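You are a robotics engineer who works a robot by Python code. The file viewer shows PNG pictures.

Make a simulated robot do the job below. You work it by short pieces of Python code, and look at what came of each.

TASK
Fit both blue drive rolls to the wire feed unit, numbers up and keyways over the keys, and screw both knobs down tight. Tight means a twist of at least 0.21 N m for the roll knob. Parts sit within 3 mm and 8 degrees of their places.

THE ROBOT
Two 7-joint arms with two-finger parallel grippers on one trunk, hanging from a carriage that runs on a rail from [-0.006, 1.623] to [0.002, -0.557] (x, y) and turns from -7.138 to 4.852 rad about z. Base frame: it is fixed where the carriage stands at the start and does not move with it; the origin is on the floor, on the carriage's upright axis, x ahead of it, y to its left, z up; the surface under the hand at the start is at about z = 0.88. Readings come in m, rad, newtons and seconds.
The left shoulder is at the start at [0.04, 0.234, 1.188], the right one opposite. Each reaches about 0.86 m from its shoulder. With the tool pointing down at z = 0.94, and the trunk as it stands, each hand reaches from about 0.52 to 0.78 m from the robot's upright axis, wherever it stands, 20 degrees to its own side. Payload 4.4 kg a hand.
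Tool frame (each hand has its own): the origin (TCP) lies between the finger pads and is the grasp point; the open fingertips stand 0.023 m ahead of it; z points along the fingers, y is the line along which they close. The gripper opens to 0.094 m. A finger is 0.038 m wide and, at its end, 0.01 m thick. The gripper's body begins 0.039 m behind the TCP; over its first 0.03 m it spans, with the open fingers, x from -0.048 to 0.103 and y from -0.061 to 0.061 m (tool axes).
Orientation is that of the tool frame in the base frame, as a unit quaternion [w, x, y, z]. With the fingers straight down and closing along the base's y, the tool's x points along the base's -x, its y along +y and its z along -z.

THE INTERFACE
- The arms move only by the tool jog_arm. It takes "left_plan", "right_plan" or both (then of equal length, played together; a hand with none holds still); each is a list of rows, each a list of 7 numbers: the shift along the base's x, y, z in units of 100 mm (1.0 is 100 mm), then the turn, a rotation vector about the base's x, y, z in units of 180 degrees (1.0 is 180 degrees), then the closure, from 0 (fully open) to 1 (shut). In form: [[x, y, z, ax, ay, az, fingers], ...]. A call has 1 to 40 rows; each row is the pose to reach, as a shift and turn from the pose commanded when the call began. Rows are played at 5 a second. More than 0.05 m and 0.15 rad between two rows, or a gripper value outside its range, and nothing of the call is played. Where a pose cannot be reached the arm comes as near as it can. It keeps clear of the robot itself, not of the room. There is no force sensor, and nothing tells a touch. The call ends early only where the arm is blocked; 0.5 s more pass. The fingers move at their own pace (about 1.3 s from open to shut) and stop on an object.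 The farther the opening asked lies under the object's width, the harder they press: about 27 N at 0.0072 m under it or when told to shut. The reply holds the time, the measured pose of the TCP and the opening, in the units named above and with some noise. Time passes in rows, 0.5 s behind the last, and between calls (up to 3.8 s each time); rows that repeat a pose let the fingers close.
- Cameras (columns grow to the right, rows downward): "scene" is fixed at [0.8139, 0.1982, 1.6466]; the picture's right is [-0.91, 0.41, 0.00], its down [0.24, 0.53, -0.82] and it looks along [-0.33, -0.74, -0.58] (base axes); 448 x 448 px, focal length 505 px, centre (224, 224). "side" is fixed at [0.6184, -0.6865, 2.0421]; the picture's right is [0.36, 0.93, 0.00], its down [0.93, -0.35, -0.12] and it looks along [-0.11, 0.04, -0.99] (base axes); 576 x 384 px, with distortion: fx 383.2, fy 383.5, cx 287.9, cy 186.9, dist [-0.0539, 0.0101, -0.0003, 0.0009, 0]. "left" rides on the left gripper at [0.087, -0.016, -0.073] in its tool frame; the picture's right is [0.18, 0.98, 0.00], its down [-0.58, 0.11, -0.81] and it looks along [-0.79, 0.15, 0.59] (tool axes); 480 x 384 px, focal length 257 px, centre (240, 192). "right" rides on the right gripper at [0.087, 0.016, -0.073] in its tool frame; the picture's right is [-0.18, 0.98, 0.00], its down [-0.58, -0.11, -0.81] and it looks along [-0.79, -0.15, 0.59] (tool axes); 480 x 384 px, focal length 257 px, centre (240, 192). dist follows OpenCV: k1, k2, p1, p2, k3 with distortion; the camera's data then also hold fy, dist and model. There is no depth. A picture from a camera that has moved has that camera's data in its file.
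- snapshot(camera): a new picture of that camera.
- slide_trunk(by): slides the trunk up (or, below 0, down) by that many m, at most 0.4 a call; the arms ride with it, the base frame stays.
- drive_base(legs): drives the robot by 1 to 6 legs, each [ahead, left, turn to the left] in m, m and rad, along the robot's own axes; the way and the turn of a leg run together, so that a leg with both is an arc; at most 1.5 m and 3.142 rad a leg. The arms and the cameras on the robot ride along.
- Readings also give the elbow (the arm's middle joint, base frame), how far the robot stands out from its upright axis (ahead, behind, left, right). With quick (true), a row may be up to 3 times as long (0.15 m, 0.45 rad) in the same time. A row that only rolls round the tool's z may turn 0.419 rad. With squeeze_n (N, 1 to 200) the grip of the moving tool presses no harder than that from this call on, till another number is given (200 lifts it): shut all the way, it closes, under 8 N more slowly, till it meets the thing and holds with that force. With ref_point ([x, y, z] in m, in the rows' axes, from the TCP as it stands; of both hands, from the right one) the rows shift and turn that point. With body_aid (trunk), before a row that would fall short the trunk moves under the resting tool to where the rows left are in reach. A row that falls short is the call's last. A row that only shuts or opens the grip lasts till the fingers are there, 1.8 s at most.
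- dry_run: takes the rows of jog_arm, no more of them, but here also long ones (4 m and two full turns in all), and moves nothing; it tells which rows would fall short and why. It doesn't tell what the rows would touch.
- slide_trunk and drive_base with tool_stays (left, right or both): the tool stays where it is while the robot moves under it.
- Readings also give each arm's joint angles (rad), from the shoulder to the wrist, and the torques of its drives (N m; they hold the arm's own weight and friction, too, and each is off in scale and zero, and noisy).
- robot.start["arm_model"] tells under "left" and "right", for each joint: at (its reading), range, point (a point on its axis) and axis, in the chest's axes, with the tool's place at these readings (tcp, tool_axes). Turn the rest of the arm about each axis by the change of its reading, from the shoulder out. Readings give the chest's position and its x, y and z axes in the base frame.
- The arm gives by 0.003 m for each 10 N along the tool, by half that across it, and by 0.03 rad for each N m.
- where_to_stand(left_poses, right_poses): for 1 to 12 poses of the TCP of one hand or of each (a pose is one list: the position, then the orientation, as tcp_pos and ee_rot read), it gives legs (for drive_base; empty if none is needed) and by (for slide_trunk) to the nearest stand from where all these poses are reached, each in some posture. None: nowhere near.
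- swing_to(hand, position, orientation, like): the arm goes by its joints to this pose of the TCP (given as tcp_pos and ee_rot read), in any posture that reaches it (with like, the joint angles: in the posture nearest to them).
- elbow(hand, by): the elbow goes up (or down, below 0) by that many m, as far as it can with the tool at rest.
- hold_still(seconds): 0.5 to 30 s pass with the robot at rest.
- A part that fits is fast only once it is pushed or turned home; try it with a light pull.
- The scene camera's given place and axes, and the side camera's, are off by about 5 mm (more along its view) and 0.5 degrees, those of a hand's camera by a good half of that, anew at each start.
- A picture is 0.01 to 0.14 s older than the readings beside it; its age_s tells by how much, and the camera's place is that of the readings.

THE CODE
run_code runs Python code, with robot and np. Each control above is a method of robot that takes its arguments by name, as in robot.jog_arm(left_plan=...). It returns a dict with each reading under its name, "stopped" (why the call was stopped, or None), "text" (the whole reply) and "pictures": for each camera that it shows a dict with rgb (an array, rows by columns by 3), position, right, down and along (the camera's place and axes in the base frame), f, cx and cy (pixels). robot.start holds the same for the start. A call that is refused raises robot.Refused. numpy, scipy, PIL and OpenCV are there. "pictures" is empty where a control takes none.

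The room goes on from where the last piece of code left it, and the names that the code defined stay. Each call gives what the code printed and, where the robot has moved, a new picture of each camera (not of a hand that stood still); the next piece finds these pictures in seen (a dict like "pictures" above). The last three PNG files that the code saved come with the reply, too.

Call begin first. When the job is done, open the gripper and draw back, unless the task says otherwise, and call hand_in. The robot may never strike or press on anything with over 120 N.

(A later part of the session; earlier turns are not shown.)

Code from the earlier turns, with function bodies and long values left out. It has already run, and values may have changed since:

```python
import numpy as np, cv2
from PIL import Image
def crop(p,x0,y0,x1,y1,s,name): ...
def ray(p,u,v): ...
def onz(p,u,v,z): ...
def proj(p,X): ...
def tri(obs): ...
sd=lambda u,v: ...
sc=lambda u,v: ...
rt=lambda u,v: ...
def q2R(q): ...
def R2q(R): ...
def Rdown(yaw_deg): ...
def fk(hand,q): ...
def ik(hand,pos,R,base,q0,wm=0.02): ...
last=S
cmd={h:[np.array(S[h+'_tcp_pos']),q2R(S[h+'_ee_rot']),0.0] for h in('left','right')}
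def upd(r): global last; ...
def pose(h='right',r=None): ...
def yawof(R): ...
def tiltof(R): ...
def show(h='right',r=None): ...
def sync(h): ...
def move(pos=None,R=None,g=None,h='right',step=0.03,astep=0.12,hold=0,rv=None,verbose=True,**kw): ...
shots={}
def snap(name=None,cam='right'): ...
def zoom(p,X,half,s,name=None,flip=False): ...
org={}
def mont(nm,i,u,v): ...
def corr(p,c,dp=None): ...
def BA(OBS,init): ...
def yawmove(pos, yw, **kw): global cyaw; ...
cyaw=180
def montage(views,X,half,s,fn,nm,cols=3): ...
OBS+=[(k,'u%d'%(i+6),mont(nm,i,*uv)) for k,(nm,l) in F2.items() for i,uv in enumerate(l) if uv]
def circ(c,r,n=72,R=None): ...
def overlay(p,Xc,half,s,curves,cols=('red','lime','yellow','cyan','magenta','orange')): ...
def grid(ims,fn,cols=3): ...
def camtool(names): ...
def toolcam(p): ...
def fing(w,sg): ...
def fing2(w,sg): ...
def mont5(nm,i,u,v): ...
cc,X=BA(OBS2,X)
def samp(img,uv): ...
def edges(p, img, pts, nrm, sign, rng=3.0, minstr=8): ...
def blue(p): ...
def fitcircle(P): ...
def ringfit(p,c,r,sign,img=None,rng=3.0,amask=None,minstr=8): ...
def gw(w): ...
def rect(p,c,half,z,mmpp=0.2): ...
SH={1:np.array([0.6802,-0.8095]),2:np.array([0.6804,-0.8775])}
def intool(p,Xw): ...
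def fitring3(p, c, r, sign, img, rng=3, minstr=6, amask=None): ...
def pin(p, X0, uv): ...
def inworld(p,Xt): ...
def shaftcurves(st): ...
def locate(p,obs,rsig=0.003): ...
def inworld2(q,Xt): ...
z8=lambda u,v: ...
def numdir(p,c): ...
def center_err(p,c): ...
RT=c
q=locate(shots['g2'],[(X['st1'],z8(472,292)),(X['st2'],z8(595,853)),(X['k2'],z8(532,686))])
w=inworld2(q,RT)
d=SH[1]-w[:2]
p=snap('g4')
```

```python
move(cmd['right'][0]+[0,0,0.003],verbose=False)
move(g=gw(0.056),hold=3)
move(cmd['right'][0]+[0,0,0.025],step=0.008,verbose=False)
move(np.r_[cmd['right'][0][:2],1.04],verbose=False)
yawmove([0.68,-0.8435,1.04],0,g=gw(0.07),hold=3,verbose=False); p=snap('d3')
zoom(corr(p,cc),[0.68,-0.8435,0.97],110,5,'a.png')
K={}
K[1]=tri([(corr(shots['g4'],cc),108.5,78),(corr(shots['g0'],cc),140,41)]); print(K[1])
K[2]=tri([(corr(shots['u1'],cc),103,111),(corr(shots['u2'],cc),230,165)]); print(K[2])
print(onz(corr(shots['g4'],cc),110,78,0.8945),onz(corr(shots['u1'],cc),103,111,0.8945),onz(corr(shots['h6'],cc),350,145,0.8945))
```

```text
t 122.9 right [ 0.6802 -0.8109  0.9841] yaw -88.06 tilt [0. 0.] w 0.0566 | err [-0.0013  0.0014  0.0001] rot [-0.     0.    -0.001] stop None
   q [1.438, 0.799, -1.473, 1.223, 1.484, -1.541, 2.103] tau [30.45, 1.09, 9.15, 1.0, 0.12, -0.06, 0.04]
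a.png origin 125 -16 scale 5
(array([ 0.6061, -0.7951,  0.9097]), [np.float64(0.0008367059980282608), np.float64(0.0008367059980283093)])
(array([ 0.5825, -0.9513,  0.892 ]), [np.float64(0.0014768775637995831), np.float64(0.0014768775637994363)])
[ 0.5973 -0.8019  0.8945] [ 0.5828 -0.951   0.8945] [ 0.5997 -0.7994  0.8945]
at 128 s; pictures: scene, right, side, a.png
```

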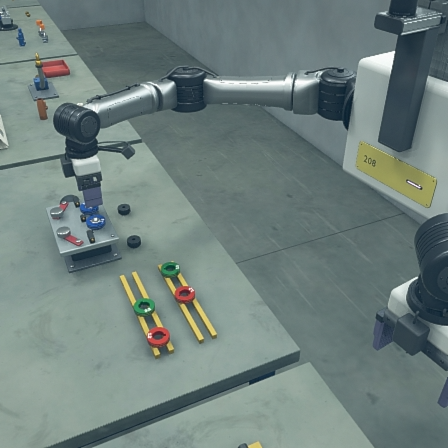

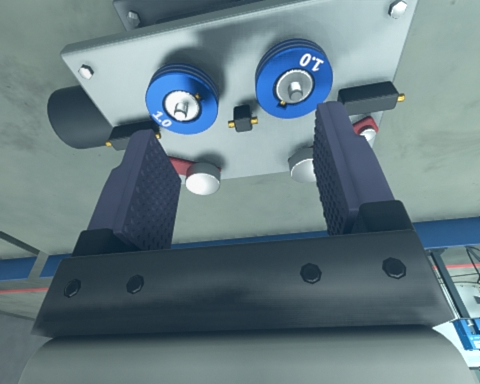

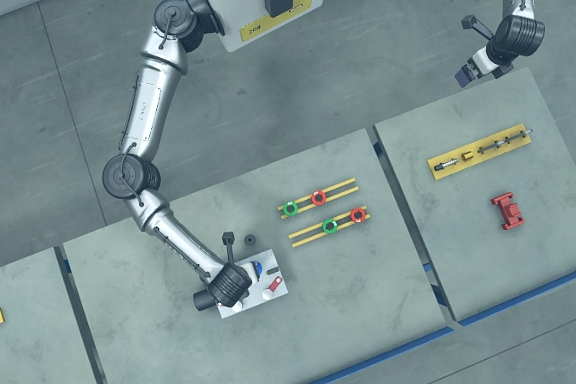

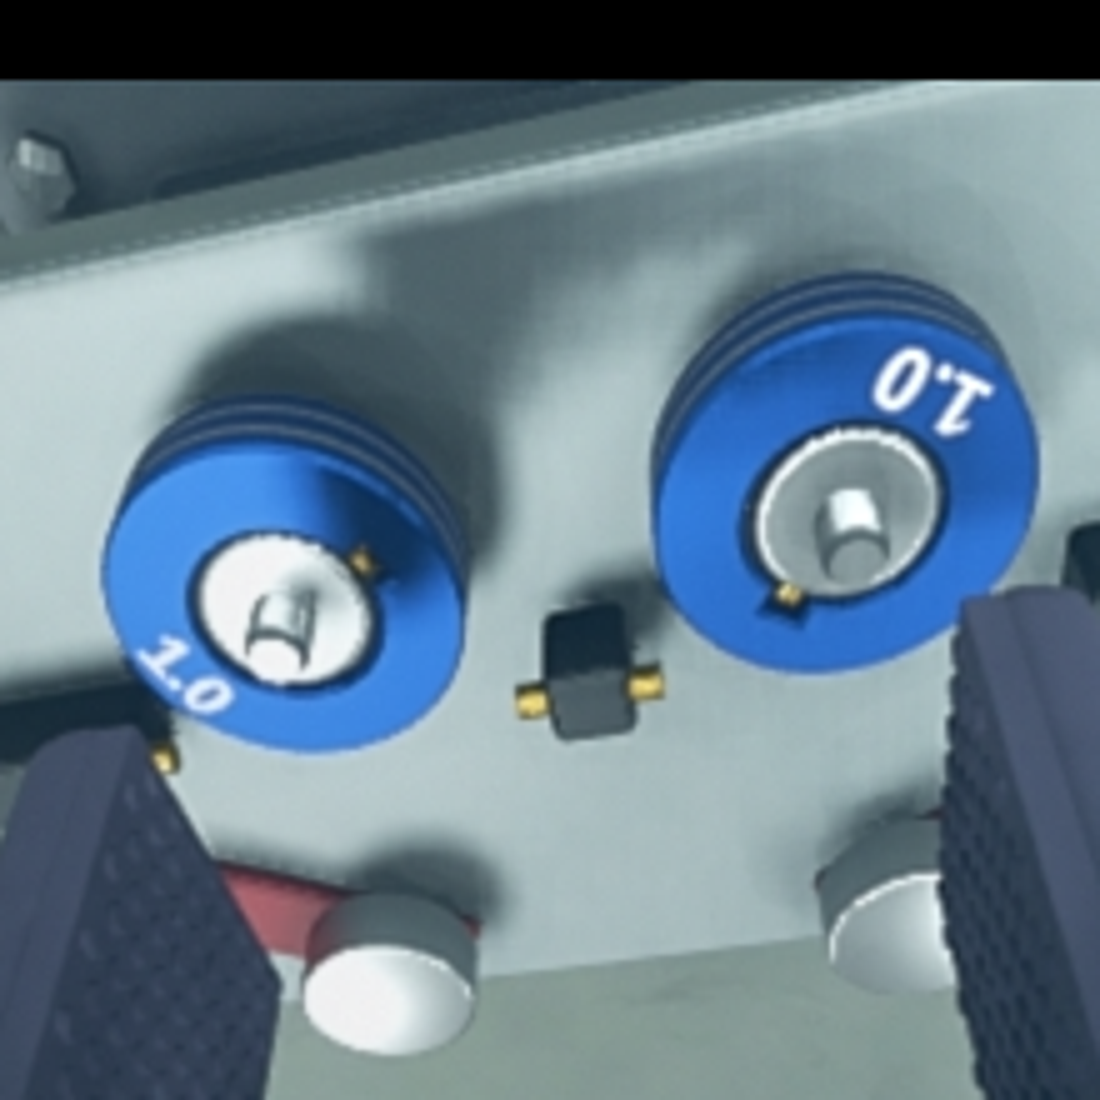

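```python
yawmove([0.59,-0.80,1.04],0,verbose=False)
yawmove([0.585,-0.80,0.965],0,hold=3); snap('n0')
yawmove([0.555,-0.80,0.935],0,hold=3); snap('n1')
yawmove([0.555,-0.80,0.965],0,verbose=False)
yawmove([0.58,-0.951,0.965],0,hold=3); snap('n2')
yawmove([0.55,-0.951,0.935],0,hold=3); snap('n3')
k1=np.array([0.598,-0.800,0.89]);k2=np.array([0.583,-0.951,0.89])
ims=[]
for i,(v,k) in enumerate((('n0',k1),('n1',k1),('n2',k2),('n3',k2))):
    im,x0,y0=zoom(corr(shots[v],cc),k,42,7);org['n',i]=(x0,y0);ims.append(im.point(lambda t:min(255,int(255*(t/170)**0.8))))
grid(ims,'a.png',2)
```

```text
t 130.8 right [ 0.5834 -0.7984  0.9642] yaw -0.23 tilt [0.    0.002] w 0.0704 | err [-0.0016  0.0016 -0.0008] rot [ 0.002 -0.    -0.004] stop None
   q [1.372, 0.997, -1.487, 1.682, 1.456, -1.497, 0.833] tau [25.43, 1.68, 10.22, 1.02, 0.18, -0.15, 0.0]
t 131.9 right [ 0.5547 -0.7994  0.9338] yaw -0.23 tilt [0.    0.002] w 0.0704 | err [-0.0003  0.0006 -0.0012] rot [ 0.002 -0.    -0.004] stop None
   q [1.311, 1.042, -1.501, 1.778, 1.412, -1.443, 0.89] tau [23.93, 2.02, 10.04, 1.25, 0.21, -0.17, -0.02]
t 134.5 right [ 0.5782 -0.9512  0.9647] yaw -0.23 tilt [0.    0.002] w 0.0704 | err [-0.0018 -0.0002 -0.0003] rot [ 0.002 -0.    -0.004] stop None
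   q [1.312, 1.222, -1.433, 1.552, 1.489, -1.464, 0.476] tau [20.95, 4.03, 9.81, 0.92, 0.03, -0.11, 0.0]
t 135.5 right [ 0.5487 -0.9498  0.9351] yaw -0.23 tilt [0.    0.002] w 0.0704 | err [-0.0013  0.0012  0.0001] rot [ 0.002 -0.    -0.004] stop None
   q [1.246, 1.279, -1.449, 1.651, 1.466, -1.388, 0.522] tau [19.65, 4.21, 9.93, 0.83, 0.2, -0.19, 0.03]
at 136 s; pictures: scene, right, side, a.png
```

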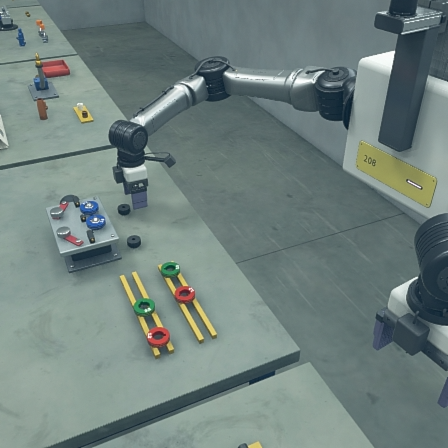

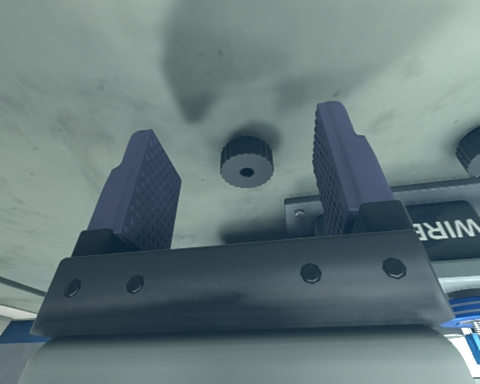

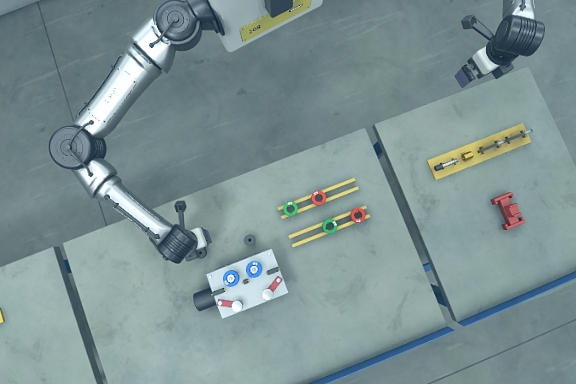

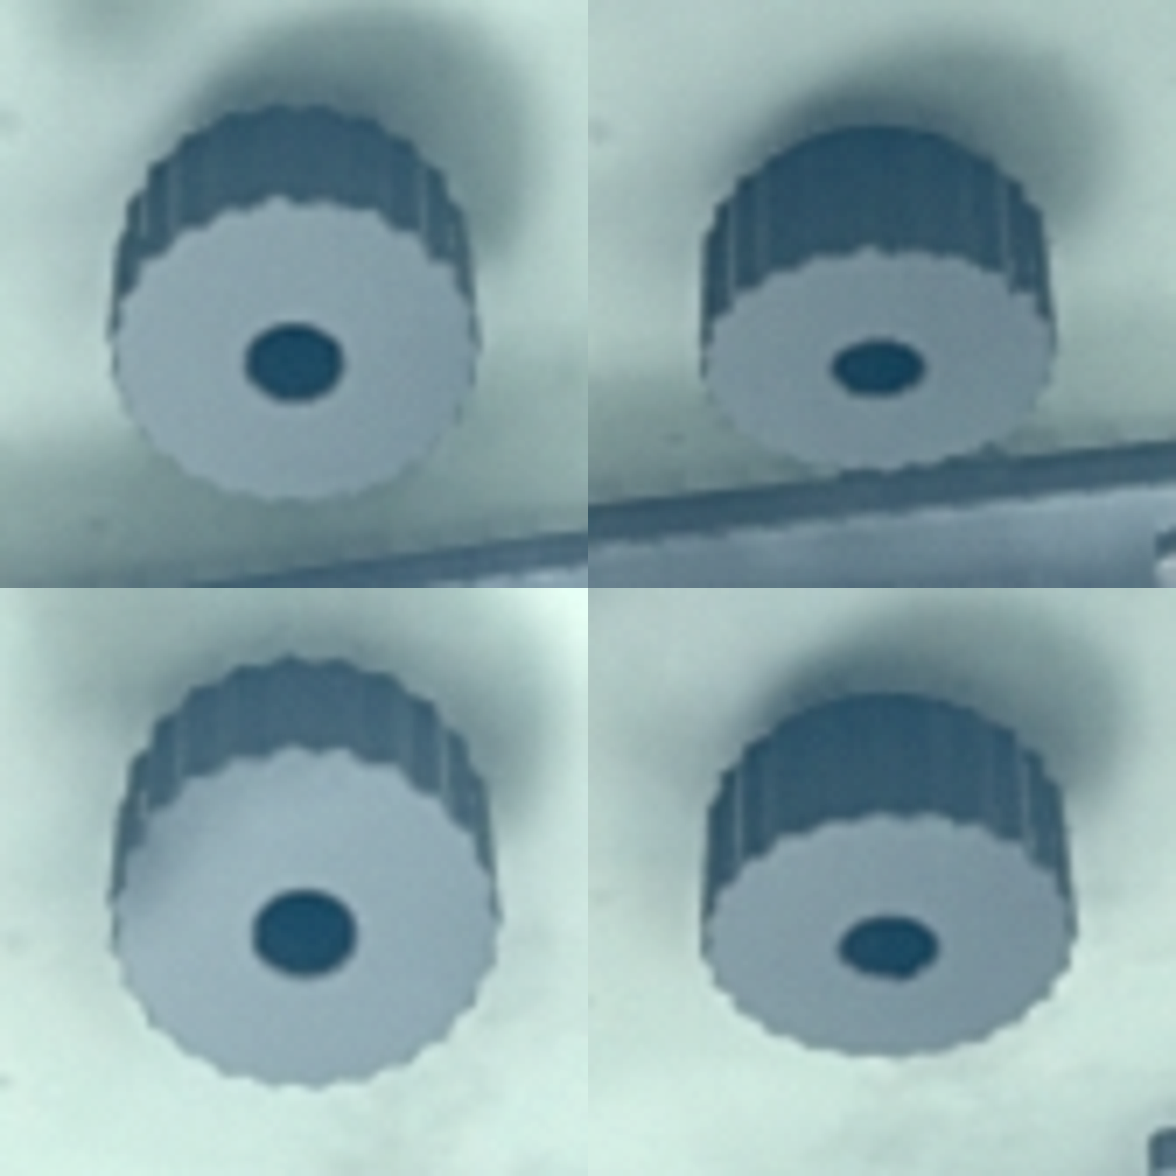

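```python
H=[(294,362),(878-588,368),(304,933-588),(889-588,947-588)]
uvs=[(org['n',i][0]+H[i][0]/7,org['n',i][1]+H[i][1]/7) for i in range(4)]
C=[corr(shots['n%d'%i],cc) for i in range(4)]
k1,e1=tri([(C[0],*uvs[0]),(C[1],*uvs[1]),(corr(shots['g4'],cc),110,78)]);k2,e2=tri([(C[2],*uvs[2]),(C[3],*uvs[3]),(corr(shots['u1'],cc),103,111)])
print(k1,e1,k2,e2)
ZK=0.8945
ks=[onz(C[i],*uvs[i],ZK) for i in range(4)];print(np.array(ks))
ims=[overlay(C[i],ks[i]-[0,0,0.005],42,7,[circ(ks[i],0.0170),circ(ks[i],0.0043),circ(ks[i]-[0,0,0.016],0.0170)]) for i in range(4)]
grid(ims,'a.png',2)
```

```text
[ 0.5994 -0.8003  0.898 ] [np.float64(0.00015721891797496857), np.float64(0.000313570785279605), np.float64(0.0001659631180777473)] [ 0.5836 -0.9503  0.8964] [np.float64(0.00019691252168360144), np.float64(0.0006212517576611121), np.float64(0.0007959842690127416)]
[[ 0.6022 -0.8007  0.8945]
 [ 0.604  -0.8012  0.8945]
 [ 0.5849 -0.9508  0.8945]
 [ 0.5865 -0.9511  0.8945]]
at 136 s; pictures: a.png
```

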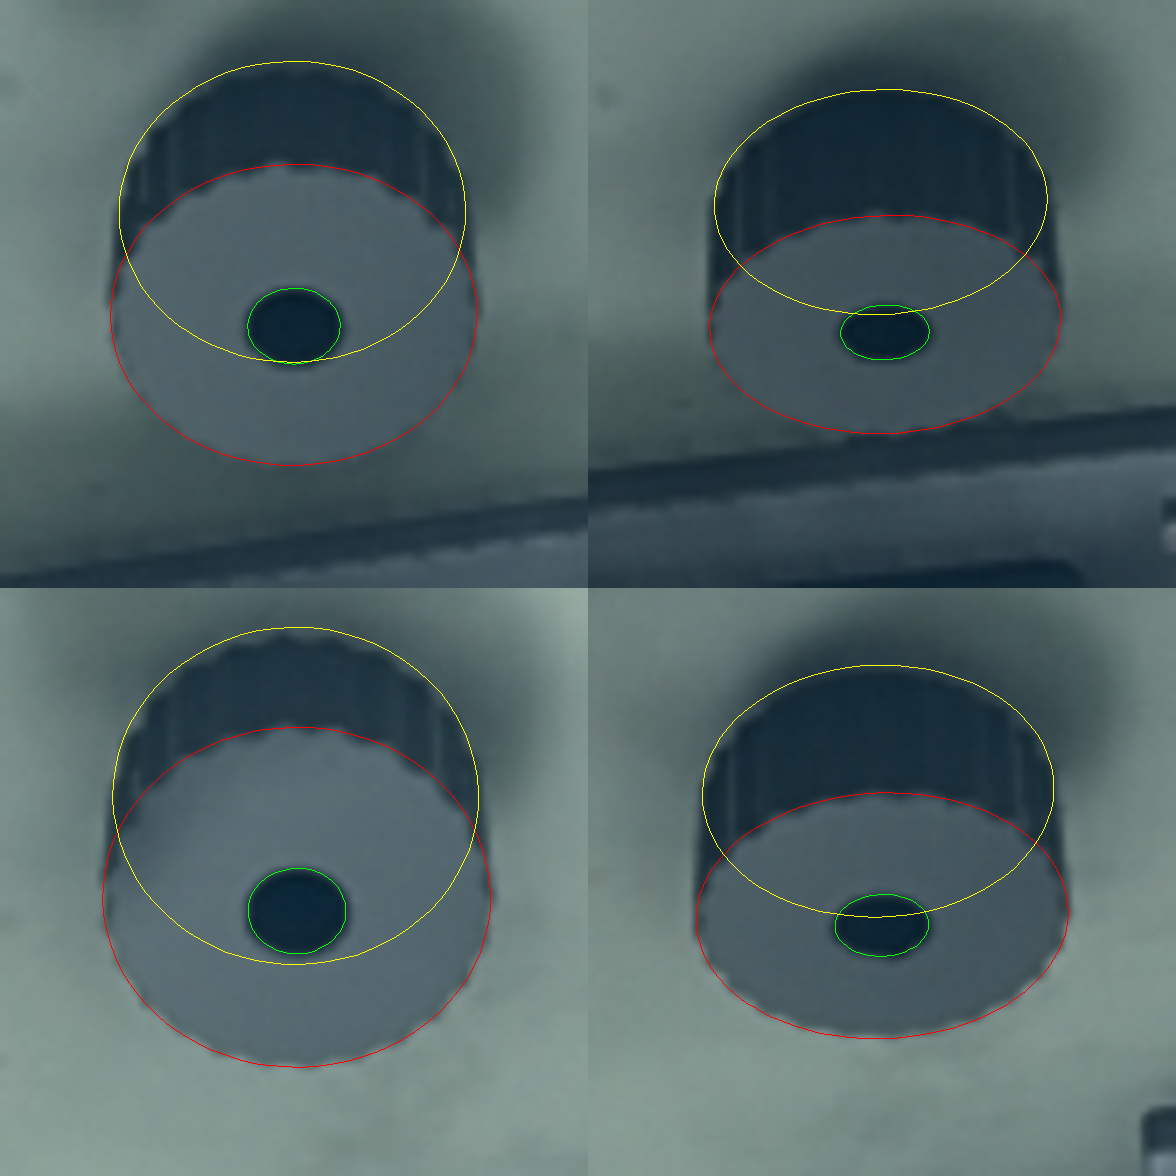

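```python
def gray(p): return p['rgb'].astype(float).mean(2)
def hole(p,uv,rad=9):
    g=gray(p);u,v=uv
    for it in range(3):
        yy,xx=np.mgrid[int(v)-rad:int(v)+rad+1,int(u)-rad-2:int(u)+rad+3];G=g[yy,xx]
        m=((xx+.5-u)/(rad+2))**2+((yy+.5-v)/rad)**2<1
        lo=np.percentile(G[m],10);hi=np.percentile(G[m],80);w=np.clip((hi-G)/(hi-lo),0,1);w=np.clip((w-0.25)/0.5,0,1)*m
        u,v=(w*(xx+.5)).sum()/w.sum(),(w*(yy+.5)).sum()/w.sum()
    return np.array([u,v])
ZK=0.896
yawmove([0.5845,-0.951,0.93],0,step=0.015,g=gw(0.052),hold=3); p=snap('n4')
uv=hole(p,proj(corr(p,cc),[0.584,-0.9505,ZK])[0],11); c=onz(corr(p,cc),*uv,ZK); print(uv,c,intool(p,c)); d=center_err(p,c)
assert np.abs(d).max()<0.004
yawmove(np.r_[cmd['right'][0][:2]+d[:2],0.907],0,step=0.006,hold=2); p=snap('n5')
uv=hole(p,proj(corr(p,cc),c)[0],11); c=onz(corr(p,cc),*uv,ZK); print(uv,c,intool(p,c))
zoom(p,[235,150],60,8,'a.png');
```

```text
t 136.8 right [ 0.5839 -0.9509  0.9306] yaw -0.23 tilt [0.    0.002] w 0.0522 | err [-0.0006  0.0001  0.0006] rot [ 0.002 -0.    -0.004] stop None
   q [1.265, 1.192, -1.463, 1.504, 1.473, -1.388, 0.463] tau [21.17, 4.86, 9.83, 1.34, 0.05, -0.06, 0.08]
[236.3429 133.7354] [ 0.585  -0.9519  0.896 ] [-0.0008 -0.0011  0.0348]
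t 138.1 right [ 0.5854 -0.9515  0.9063] yaw -0.23 tilt [0.    0.002] w 0.0522 | err [ 0.0001  0.0006 -0.0007] rot [ 0.002 -0.    -0.004] stop None
   q [1.225, 1.175, -1.47, 1.473, 1.463, -1.34, 0.452] tau [21.64, 5.19, 9.64, 1.28, 0.06, -0.15, 0.04]
[239.5596 170.1939] [ 0.5858 -0.951   0.896 ] [-0.0021  0.0003  0.0107]
a.png origin 175 90 scale 8
at 138 s; pictures: scene, right, side, a.png
```

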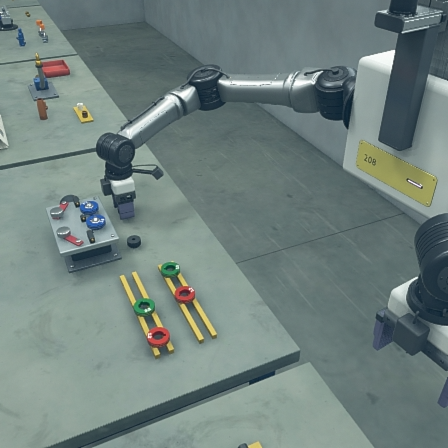

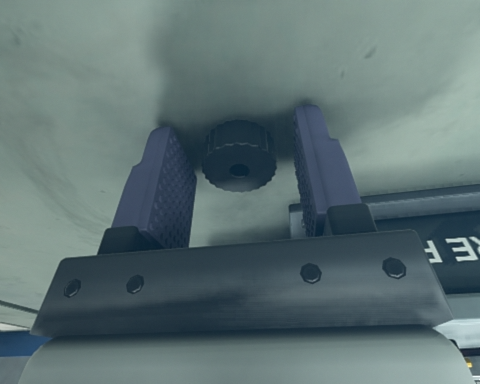

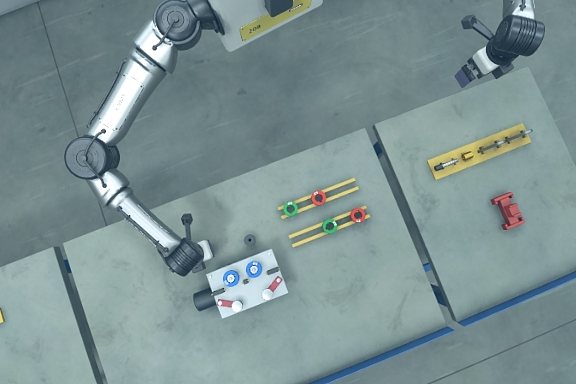

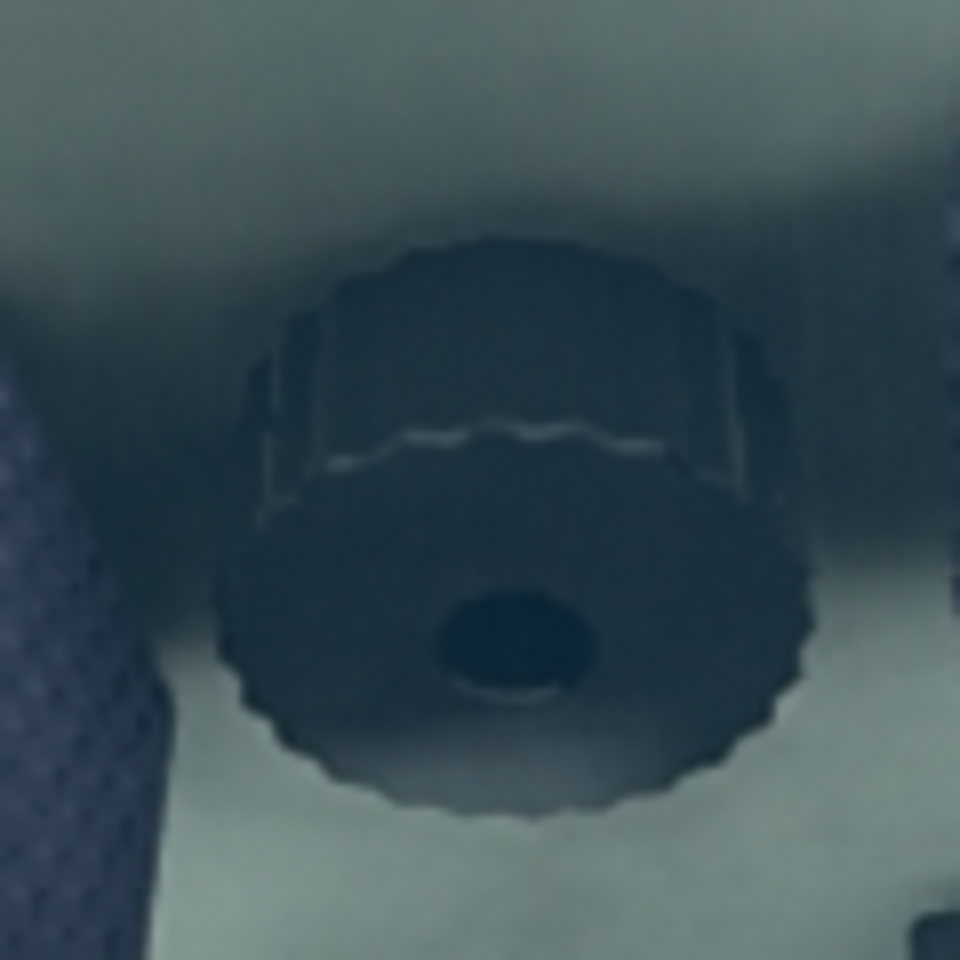

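```python
move(cmd['right'][0]+[0.001,0,0],hold=1,verbose=False)
move(g=gw(0.037),hold=1,verbose=False)
move(g=1.0,hold=4); p=snap('n6')
move(cmd['right'][0]+[-0.003,0,0.025],step=0.008,verbose=False)
move(np.r_[cmd['right'][0][:2],1.05],verbose=False)
yawmove([0.62,-0.90,1.05],90,verbose=False)
yawmove([0.6804,-0.8775,1.04],185,hold=3); p=snap('m0')
zoom(p,[235,130],75,7,'a.png');
```

```text
t 141.2 right [ 0.5863 -0.9509  0.9087] yaw -0.23 tilt [0.    0.002] w 0.0328 | err [-0.      0.0012  0.0017] rot [ 0.002 -0.    -0.004] stop None
   q [1.227, 1.171, -1.468, 1.47, 1.463, -1.344, 0.45] tau [21.67, 5.07, 9.7, 1.1, 0.1, -0.09, 0.04]
t 150.5 right [ 0.6791 -0.8764  1.0392] yaw -175.07 tilt [ 0.0001 -0.002 ] w 0.0328 | err [-0.0013  0.0011 -0.0008] rot [-0.002  -0.0001 -0.0012] stop None
   q [1.484, 0.888, -1.417, 1.189, 1.485, -1.628, -2.787] tau [29.76, 0.9, 9.04, 1.16, 0.09, -0.1, 0.06]
a.png origin 160 55 scale 7
at 151 s; pictures: scene, right, side, a.png
```

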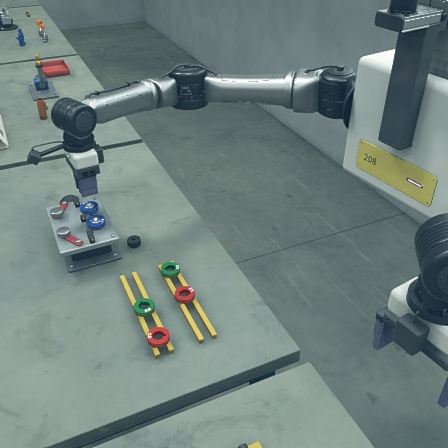

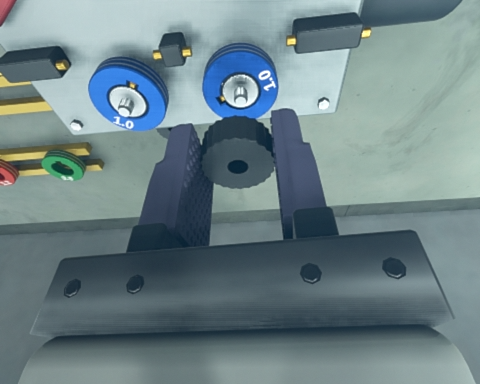

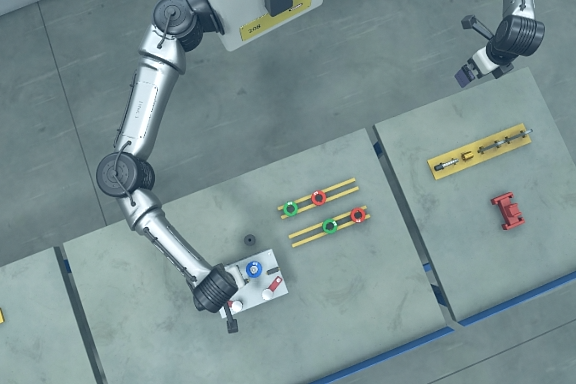

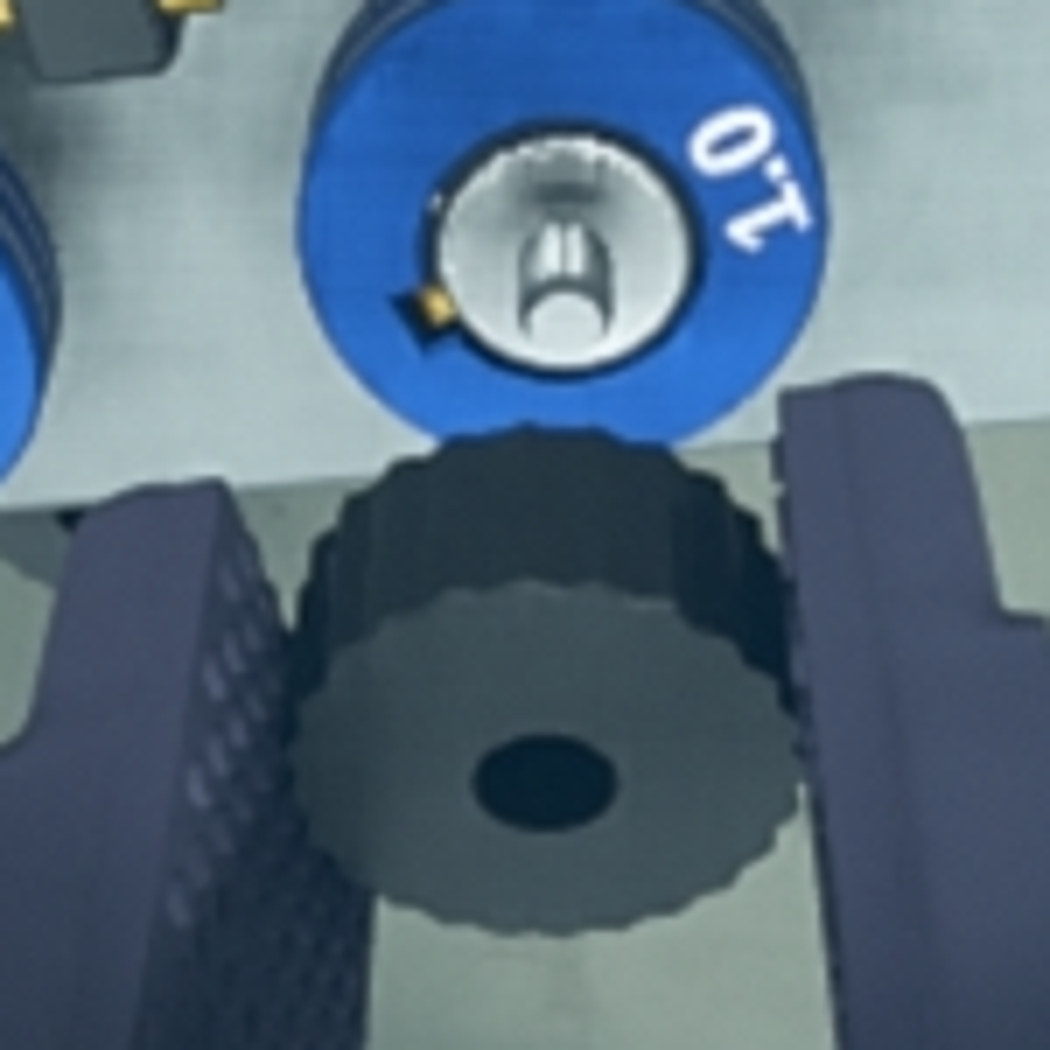

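```python
obs=[]
for v in ['g0','g1','g2','g3','g4','h0','h1','h2','h3','h4','h5','h6','n0','n1','u3','u4','u2','d2','u8']:
    p=shots[v];q=corr(p,cc);uv0=proj(q,[0.600,-0.8003,0.897])[0]
    if not(15<uv0[0]<465 and 15<uv0[1]<230): continue
    dist=np.linalg.norm(q['position']-[0.6,-0.8,0.897]); rad=int(round(0.0075*257/dist))
    uv=hole(p,uv0,rad); obs.append((q,*uv)); print(v,uv,uv-uv0,rad)
k1,e=tri(obs);print(k1,np.array(e)*1000)
for v in('n5','n6'): print(v,inworld(shots[v],[0,0,0]),shots[v]['tcp'][0])
for v in('b7','b8','a2','a3'): print(v,inworld(shots[v],[0,0,0]),shots[v]['tcp'][0])
uvk=hole(shots['m0'],(237.9,166.9),11);print(uvk)
pt=toolcam(shots['m0'])
for z in(0.009,0.010,0.011,0.012,0.013):
    c=onz(pt,*uvk,z); cf,r,e=ringfit(pt,c,0.0167,1,img=gray(pt),amask=lambda a:(a>130)&(a<230),minstr=10); print(z,c,'far rim radius about hole',np.hypot(*(cf-c)[:2]).round(4),r.round(4))
```

```text
g0 [139.6277  41.2782] [ 0.8431 -0.0766] 8
g1 [117.5101  69.9153] [-0.3994  1.8936] 9
g2 [117.8114  66.0071] [-1.764  -1.6154] 9
g3 [114.4563  72.2504] [ 1.3764 -1.1875] 9
g4 [110.524   79.4081] [-0.9061  2.1988] 10
h0 [333.6389 100.7045] [1.2867 0.4551] 7
h1 [337.9621 113.0271] [0.8134 0.8987] 7
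h2 [340.7286 124.5404] [ 0.7747 -0.0706] 8
h3 [343.8078 135.9637] [-0.5969  1.3499] 8
h4 [346.4101 135.6631] [0.4071 0.456 ] 8
h5 [348.4735 141.984 ] [0.1747 0.0509] 8
h6 [351.3669 147.5771] [0.7396 1.2091] 8
n0 [239.0896 120.8299] [0.144  0.4639] 11
n1 [248.5193 184.6356] [-0.496   0.9292] 11
u4 [303.0526 120.6317] [ 1.2195 -0.0106] 7
u2 [120.0496  64.0985] [-1.0238 -1.5752] 8
d2 [334.2566  99.3299] [1.1798 0.2133] 7
u8 [330.0811 133.5698] [1.4186 0.0689] 6
[ 0.5997 -0.8002  0.8975] [1.1167 0.9615 1.2497 1.696  1.1011 0.8202 0.58   0.4995 1.0984 0.0565 0.4514 0.6168 0.1947 0.5519 0.999  1.4844 0.71   1.1305]
n5 [ 0.5837 -0.9513  0.9067] [ 0.5854 -0.9515  0.9063]
n6 [ 0.5852 -0.9511  0.9077] [ 0.5863 -0.9509  0.9087]
b7 [ 0.4745 -0.5807  0.9042] [ 0.4759 -0.5814  0.9043]
b8 [ 0.4747 -0.5807  0.9042] [ 0.476  -0.5814  0.9043]
a2 [ 0.4745 -0.4014  0.9036] [ 0.4756 -0.4025  0.9042]
a3 [ 0.4745 -0.4012  0.9036] [ 0.4756 -0.4024  0.9042]
[237.8856 166.8638]
0.009 [0.0021 0.0003 0.009 ] far rim radius about hole 0.0001 0.016
0.01 [0.0011 0.0001 0.01  ] far rim radius about hole 0.0001 0.0162
0.011 [-0.     -0.0001  0.011 ] far rim radius about hole 0.0001 0.0165
0.012 [-0.0011 -0.0003  0.012 ] far rim radius about hole 0.0001 0.0167
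0.013 [-0.0022 -0.0005  0.013 ] far rim radius about hole 0.0001 0.0169
at 151 s; pictures: none, as the robot has not moved
```

```python
KT=np.array([0.0007,0.0,0.0104])
def rolls_obs(p):
    q=corr(p,cc);out={}
    for k in(1,2):
        try:
            c,r,e=ringfit(q,np.r_[SH[k],0.9715],0.022,-1,minstr=25,rng=5); out[k]=(c[:2]-SH[k],round(r,4),round(e,5))
        except Exception as ex: out[k]=None
    return out
print(rolls_obs(shots['m0']))
q=locate(shots['m0'],[(X['st2'],np.array([160+565/7,55+323/7])),(X['k2'],np.array([160+435/7,55+305/7]))])
w=inworld2(q,KT);d=SH[2]-w[:2];print(w,d)
move(np.r_[cmd['right'][0][:2]+d,1.0125],step=0.005,hold=3); p=snap('m1'); print(rolls_obs(p))
ims=[]
im,x0,y0=zoom(corr(p,cc),X['st1'],40,8);org['m1a']=(x0,y0);ims.append(im)
im,x0,y0=zoom(corr(p,cc),X['st2']-[0,0,0.012],40,8);org['m1b']=(x0,y0);ims.append(im)
grid(ims,'a.png',2)
```

```text
{1: (array([ 0.0001, -0.001 ]), np.float64(0.0215), np.float64(0.00012)), 2: (array([ 0.0018, -0.0009]), np.float64(0.0211), np.float64(0.0001))}
shift mm [-0.2  0.6 -0.1] rot [-0.0001 -0.0003 -0.0007] res [-0.23  0.27  0.21 -0.29]
[ 0.6794 -0.8758  1.0286] [ 0.001  -0.0017]
t 152.4 right [ 0.6805 -0.8787  1.0137] yaw -175.19 tilt [ 0.0002 -0.004 ] w 0.0328 | err [-0.0009  0.0005  0.0012] rot [-0.004  -0.0002 -0.0032] stop None
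   q [1.44, 0.883, -1.419, 1.173, 1.471, -1.585, -2.798] tau [29.26, 1.38, 9.03, 1.67, 0.06, -0.08, 0.07]
{1: (array([-0.0017,  0.0008]), np.float64(0.0215), np.float64(9e-05)), 2: (array([-0.0025,  0.0007]), np.float64(0.0238), np.float64(9e-05))}
at 152 s; pictures: scene, right, side, a.png
```

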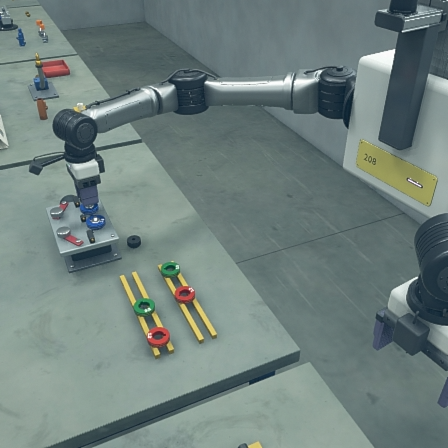

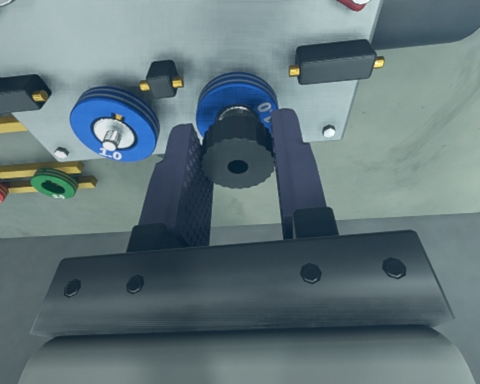

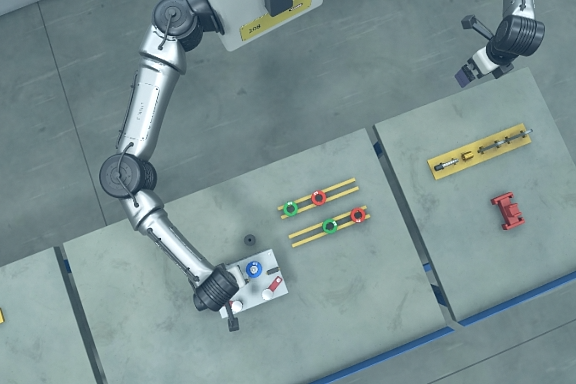

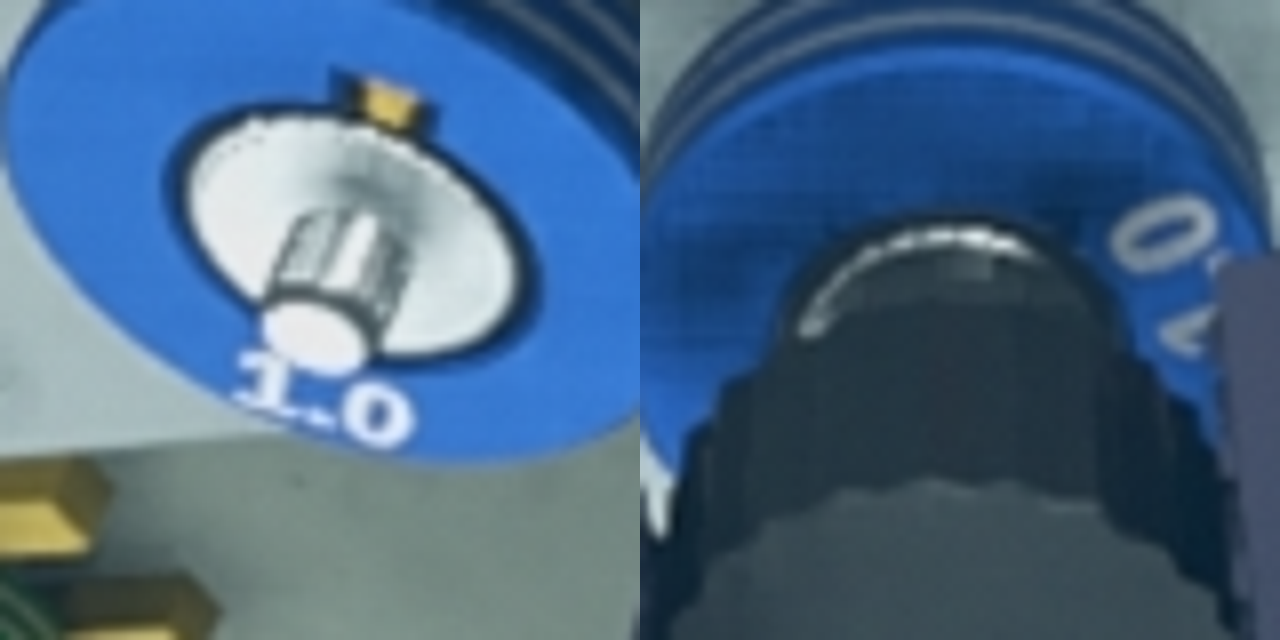

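```python
def brass(p,uv,rad=8):
    im=p['rgb'].astype(float);Y=np.clip((im[...,0]+im[...,1])/2-im[...,2]-15,0,40);u,v=uv
    for it in range(3):
        yy,xx=np.mgrid[max(0,int(v)-rad):int(v)+rad+1,max(0,int(u)-rad):int(u)+rad+1];w=Y[yy,xx]
        if w.sum()<50: return None
        u,v=(w*(xx+.5)).sum()/w.sum(),(w*(yy+.5)).sum()/w.sum()
    return np.array([u,v])
tips0={'a':[0.703,-0.7815,0.966],'b':[0.703,-0.836,0.966],'c':[0.703,-0.851,0.966],'d':[0.703,-0.9055,0.966]}
TIP={}
for k,t in tips0.items():
    ob=[]
    for v in('u0','u5','u6','u7','u9','u10','u11','m0','d3'):
        q=corr(shots[v],cc)
        o=[(X[n],np.array(uv)) for n,vv,uv in OBS if vv==v]
        if o:
            import io,contextlib
            with contextlib.redirect_stdout(io.StringIO()): q=locate(shots[v],o)
        else: continue
        uv0=proj(q,t)[0]
        if not(10<uv0[0]<470 and 10<uv0[1]<230): continue
        uv=brass(shots[v],uv0,7)
        if uv is not None: ob.append((q,*uv))
    TIP[k],e=tri(ob);print(k,TIP[k],(np.array(e)*1000).round(1))
def tipobs(p):
    q=corr(p,cc);o=[]
    for k,t in TIP.items():
        uv0=proj(q,t)[0]
        if 10<uv0[0]<470 and 10<uv0[1]<230:
            uv=brass(p,uv0,8)
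            if uv is not None: o.append((t,uv))
    return o
x0,y0=org['m1a']
q=locate(shots['m1'],[(X['st1'],np.array([x0+315/8,y0+338/8])),(X['k1'],np.array([x0+390/8,y0+105/8]))]+tipobs(shots['m1']))
w=inworld2(q,KT);d=SH[2]-w[:2];print(w,d,inworld2(q,[0,0,0]))
q0=locate(shots['m0'],tipobs(shots['m0']));print(inworld2(q0,KT))
overlay(q,X['st2']-[0,0,0.012],40,10,[circ(np.r_[SH[2],0.9715],0.010),circ(np.r_[SH[2],0.9715],0.0215)]).save('a.png')
```

```text
a [ 0.703  -0.7804  0.9668] [0.4 0.4 0.3 0.1 0.4 1.4]
b [ 0.7032 -0.8355  0.9668] [0.1 0.3 0.2 0.4 0.2 0.1 0.1]
c [ 0.7031 -0.8512  0.9668] [0.1 0.3 0.3 0.1 0.2 0.1]
d [ 0.7033 -0.906   0.9668] [0.3 0.2 0.5 0.2 0.2 0.1]
shift mm [ 0.8 -1.6 -0.2] rot [ 0.0025 -0.0017 -0.005 ] res [-0.11  0.08  0.03 -0.98 -0.65  0.55  0.96 -0.08  0.13  0.26 -0.3   0.09]
[ 0.6809 -0.8776  1.0024] [-0.0005  0.0001] [ 0.6802 -0.8776  1.0128]
shift mm [-0.3  0.1  0.1] rot [ 0.0022  0.0004 -0.0025] res [-0.37  0.06  0.64 -0.19 -0.02  0.14 -0.26  0.  ]
[ 0.6792 -0.8759  1.0288]
at 152 s; pictures: a.png
```

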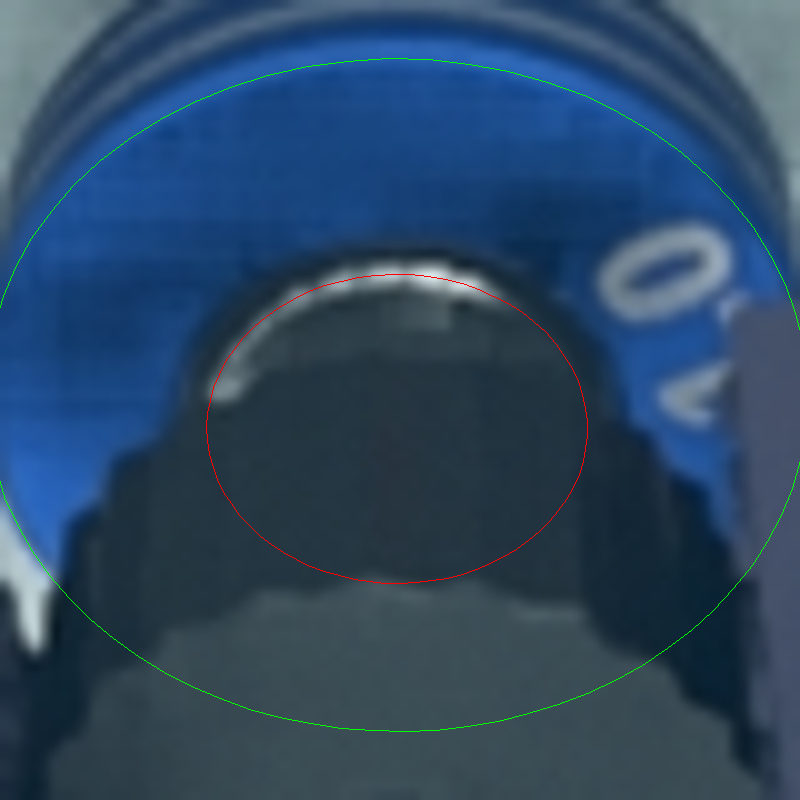

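```python
import io,contextlib
def where(p,T=None):
    with contextlib.redirect_stdout(io.StringIO()): q=locate(p,tipobs(p))
    return inworld2(q,KT if T is None else T),len(tipobs(p))
def line(tag=''):
    p,R=pose();t=last['right_joint torques']
    print(tag,'cmdz %.4f'%cmd['right'][0][2],'tcp',p,'yaw %.1f'%yawof(R),'dyaw %.2f'%np.degrees((R*cmd['right'][1].inv()).as_rotvec()[2]),'w',last['right_width'],'tau',t)
move(cmd['right'][0]+[-0.0004,0,-0.001],hold=1,verbose=False);line()
t0=last['right_joint torques'][0]
for i in range(12):
    move(cmd['right'][0]+[0,0,-0.001],hold=1,verbose=False);p=snap('m2');line(str(where(p)))
    if last['right_joint torques'][0]<t0-3.0: break
print(hole(p,uvk,11),uvk)
zoom(p,[235,140],60,8,'a.png');
```

```text
cmdz 1.0115 tcp [ 0.6803 -0.8775  1.0115] yaw -175.1 dyaw -0.07 w 0.0328 tau [28.69, 1.63, 9.05, 1.32, 0.04, -0.05, 0.02]
(array([ 0.6802, -0.878 ,  1.0008]), 4) cmdz 1.0105 tcp [ 0.6796 -0.8788  1.0097] yaw -175.2 dyaw -0.19 w 0.0328 tau [28.71, 1.09, 9.06, 1.27, -0.03, -0.01, 0.05]
(array([ 0.6801, -0.8775,  1.0002]), 4) cmdz 1.0095 tcp [ 0.6796 -0.8786  1.0097] yaw -175.2 dyaw -0.19 w 0.0328 tau [29.31, 0.87, 8.77, 1.42, 0.06, -0.09, 0.05]
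(array([ 0.68  , -0.8774,  0.999 ]), 4) cmdz 1.0085 tcp [ 0.6805 -0.8785  1.0091] yaw -175.2 dyaw -0.19 w 0.0328 tau [28.56, 1.17, 8.94, 1.27, 0.03, -0.02, 0.05]
(array([ 0.6805, -0.8778,  0.9983]), 4) cmdz 1.0075 tcp [ 0.6805 -0.8794  1.0085] yaw -175.2 dyaw -0.19 w 0.0328 tau [27.36, 1.57, 8.37, 1.25, -0.05, 0.12, 0.04]
(array([ 0.6803, -0.8777,  0.9981]), 4) cmdz 1.0065 tcp [ 0.6803 -0.8794  1.0083] yaw -175.2 dyaw -0.19 w 0.0328 tau [25.6, 1.48, 7.8, 0.83, -0.13, 0.16, 0.02]
[237.894  166.8523] [237.8856 166.8638]
a.png origin 175 80 scale 8
at 156 s; pictures: scene, right, side, a.png
```

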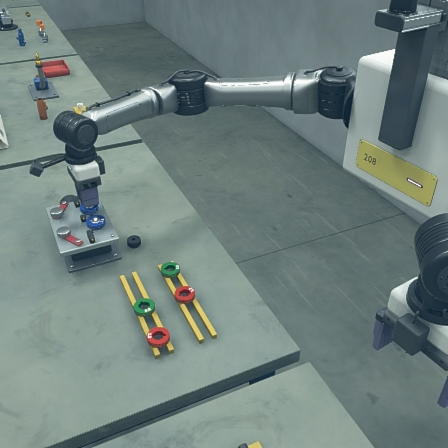

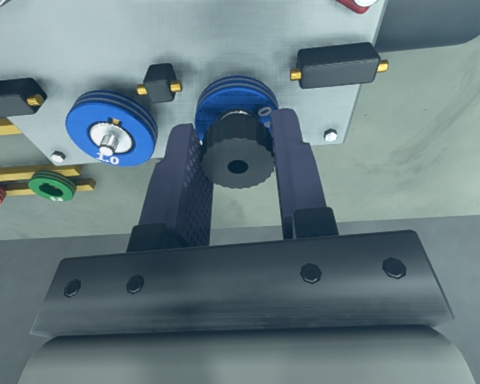

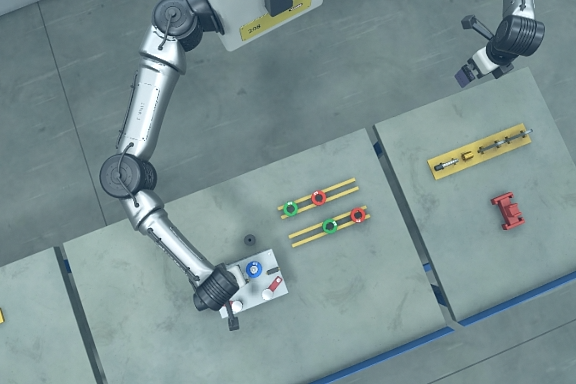

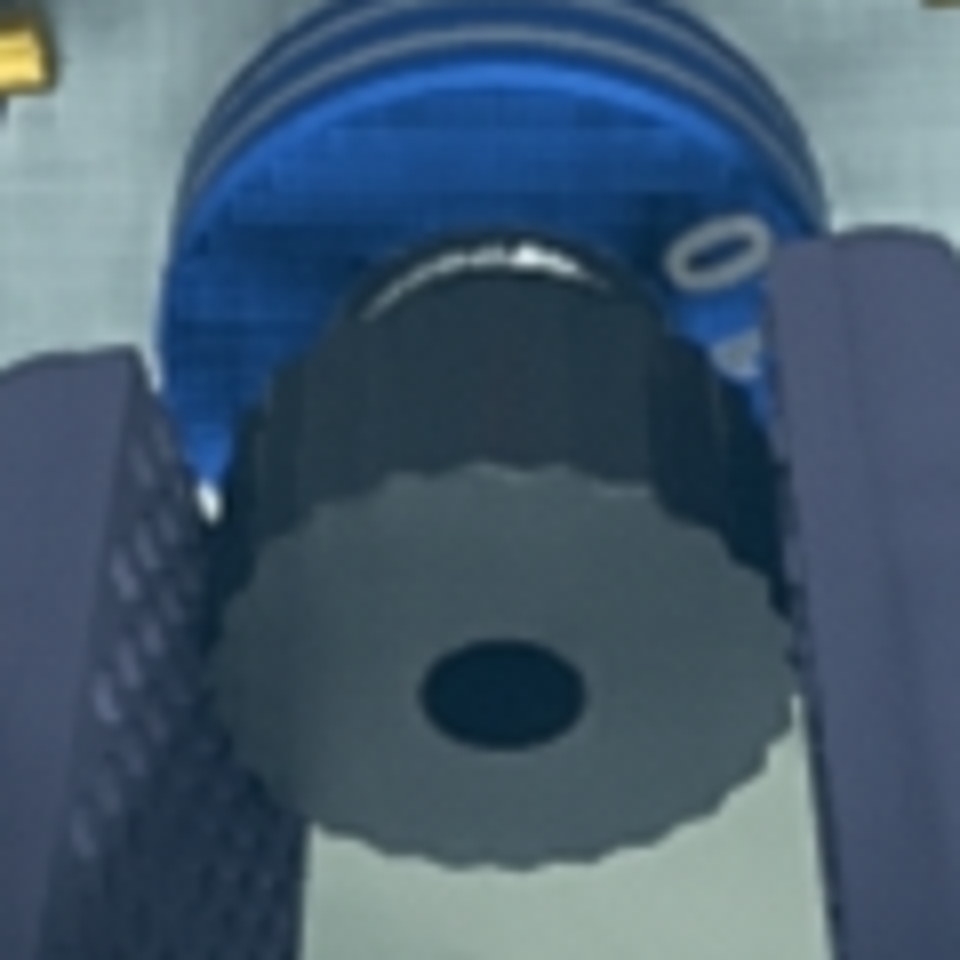

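```python
def turn(deg,dz=0,astep=0.14,hold=0,dxy=(0,0)):
    return yawmove(cmd['right'][0]+[dxy[0],dxy[1],dz],cyaw+deg,astep=astep,hold=hold,verbose=False)
ims=[]
for i in range(4):
    turn(-30);p=snap('m3');line(str(where(p))+str(hole(p,uvk,11)-uvk)); ims.append(Image.fromarray(p['rgb'][:250]))
grid(ims,'a.png',2)
```

```text
(array([ 0.6795, -0.8776,  0.9948]), 4)[0.1058 0.1676] cmdz 1.0065 tcp [ 0.6791 -0.8769  1.0062] yaw 155.0 dyaw 0.04 w 0.0324 tau [29.67, 1.7, 9.6, 0.8, -0.43, 0.08, 0.03]
(array([ 0.6798, -0.8776,  0.9948]), 1)[-0.9555 -0.0861] cmdz 1.0065 tcp [ 0.6806 -0.8766  1.0063] yaw 124.7 dyaw -0.28 w 0.0324 tau [29.66, 2.98, 9.74, -0.03, -0.49, -0.08, 0.05]
(array([ 0.6801, -0.8784,  0.9958]), 2)[ 0.3456 -0.0806] cmdz 1.0065 tcp [ 0.6819 -0.8766  1.0048] yaw 94.9 dyaw -0.06 w 0.0324 tau [30.59, 4.5, 9.25, 0.07, -0.59, -0.26, 0.08]
(array([ 0.681 , -0.8777,  0.9951]), 1)[ 0.4189 -0.2097] cmdz 1.0065 tcp [ 0.6824 -0.8775  1.0062] yaw 64.9 dyaw -0.07 w 0.0324 tau [29.65, 3.49, 9.5, 0.89, -0.05, -1.15, 0.05]
at 160 s; pictures: scene, right, side, a.png
```

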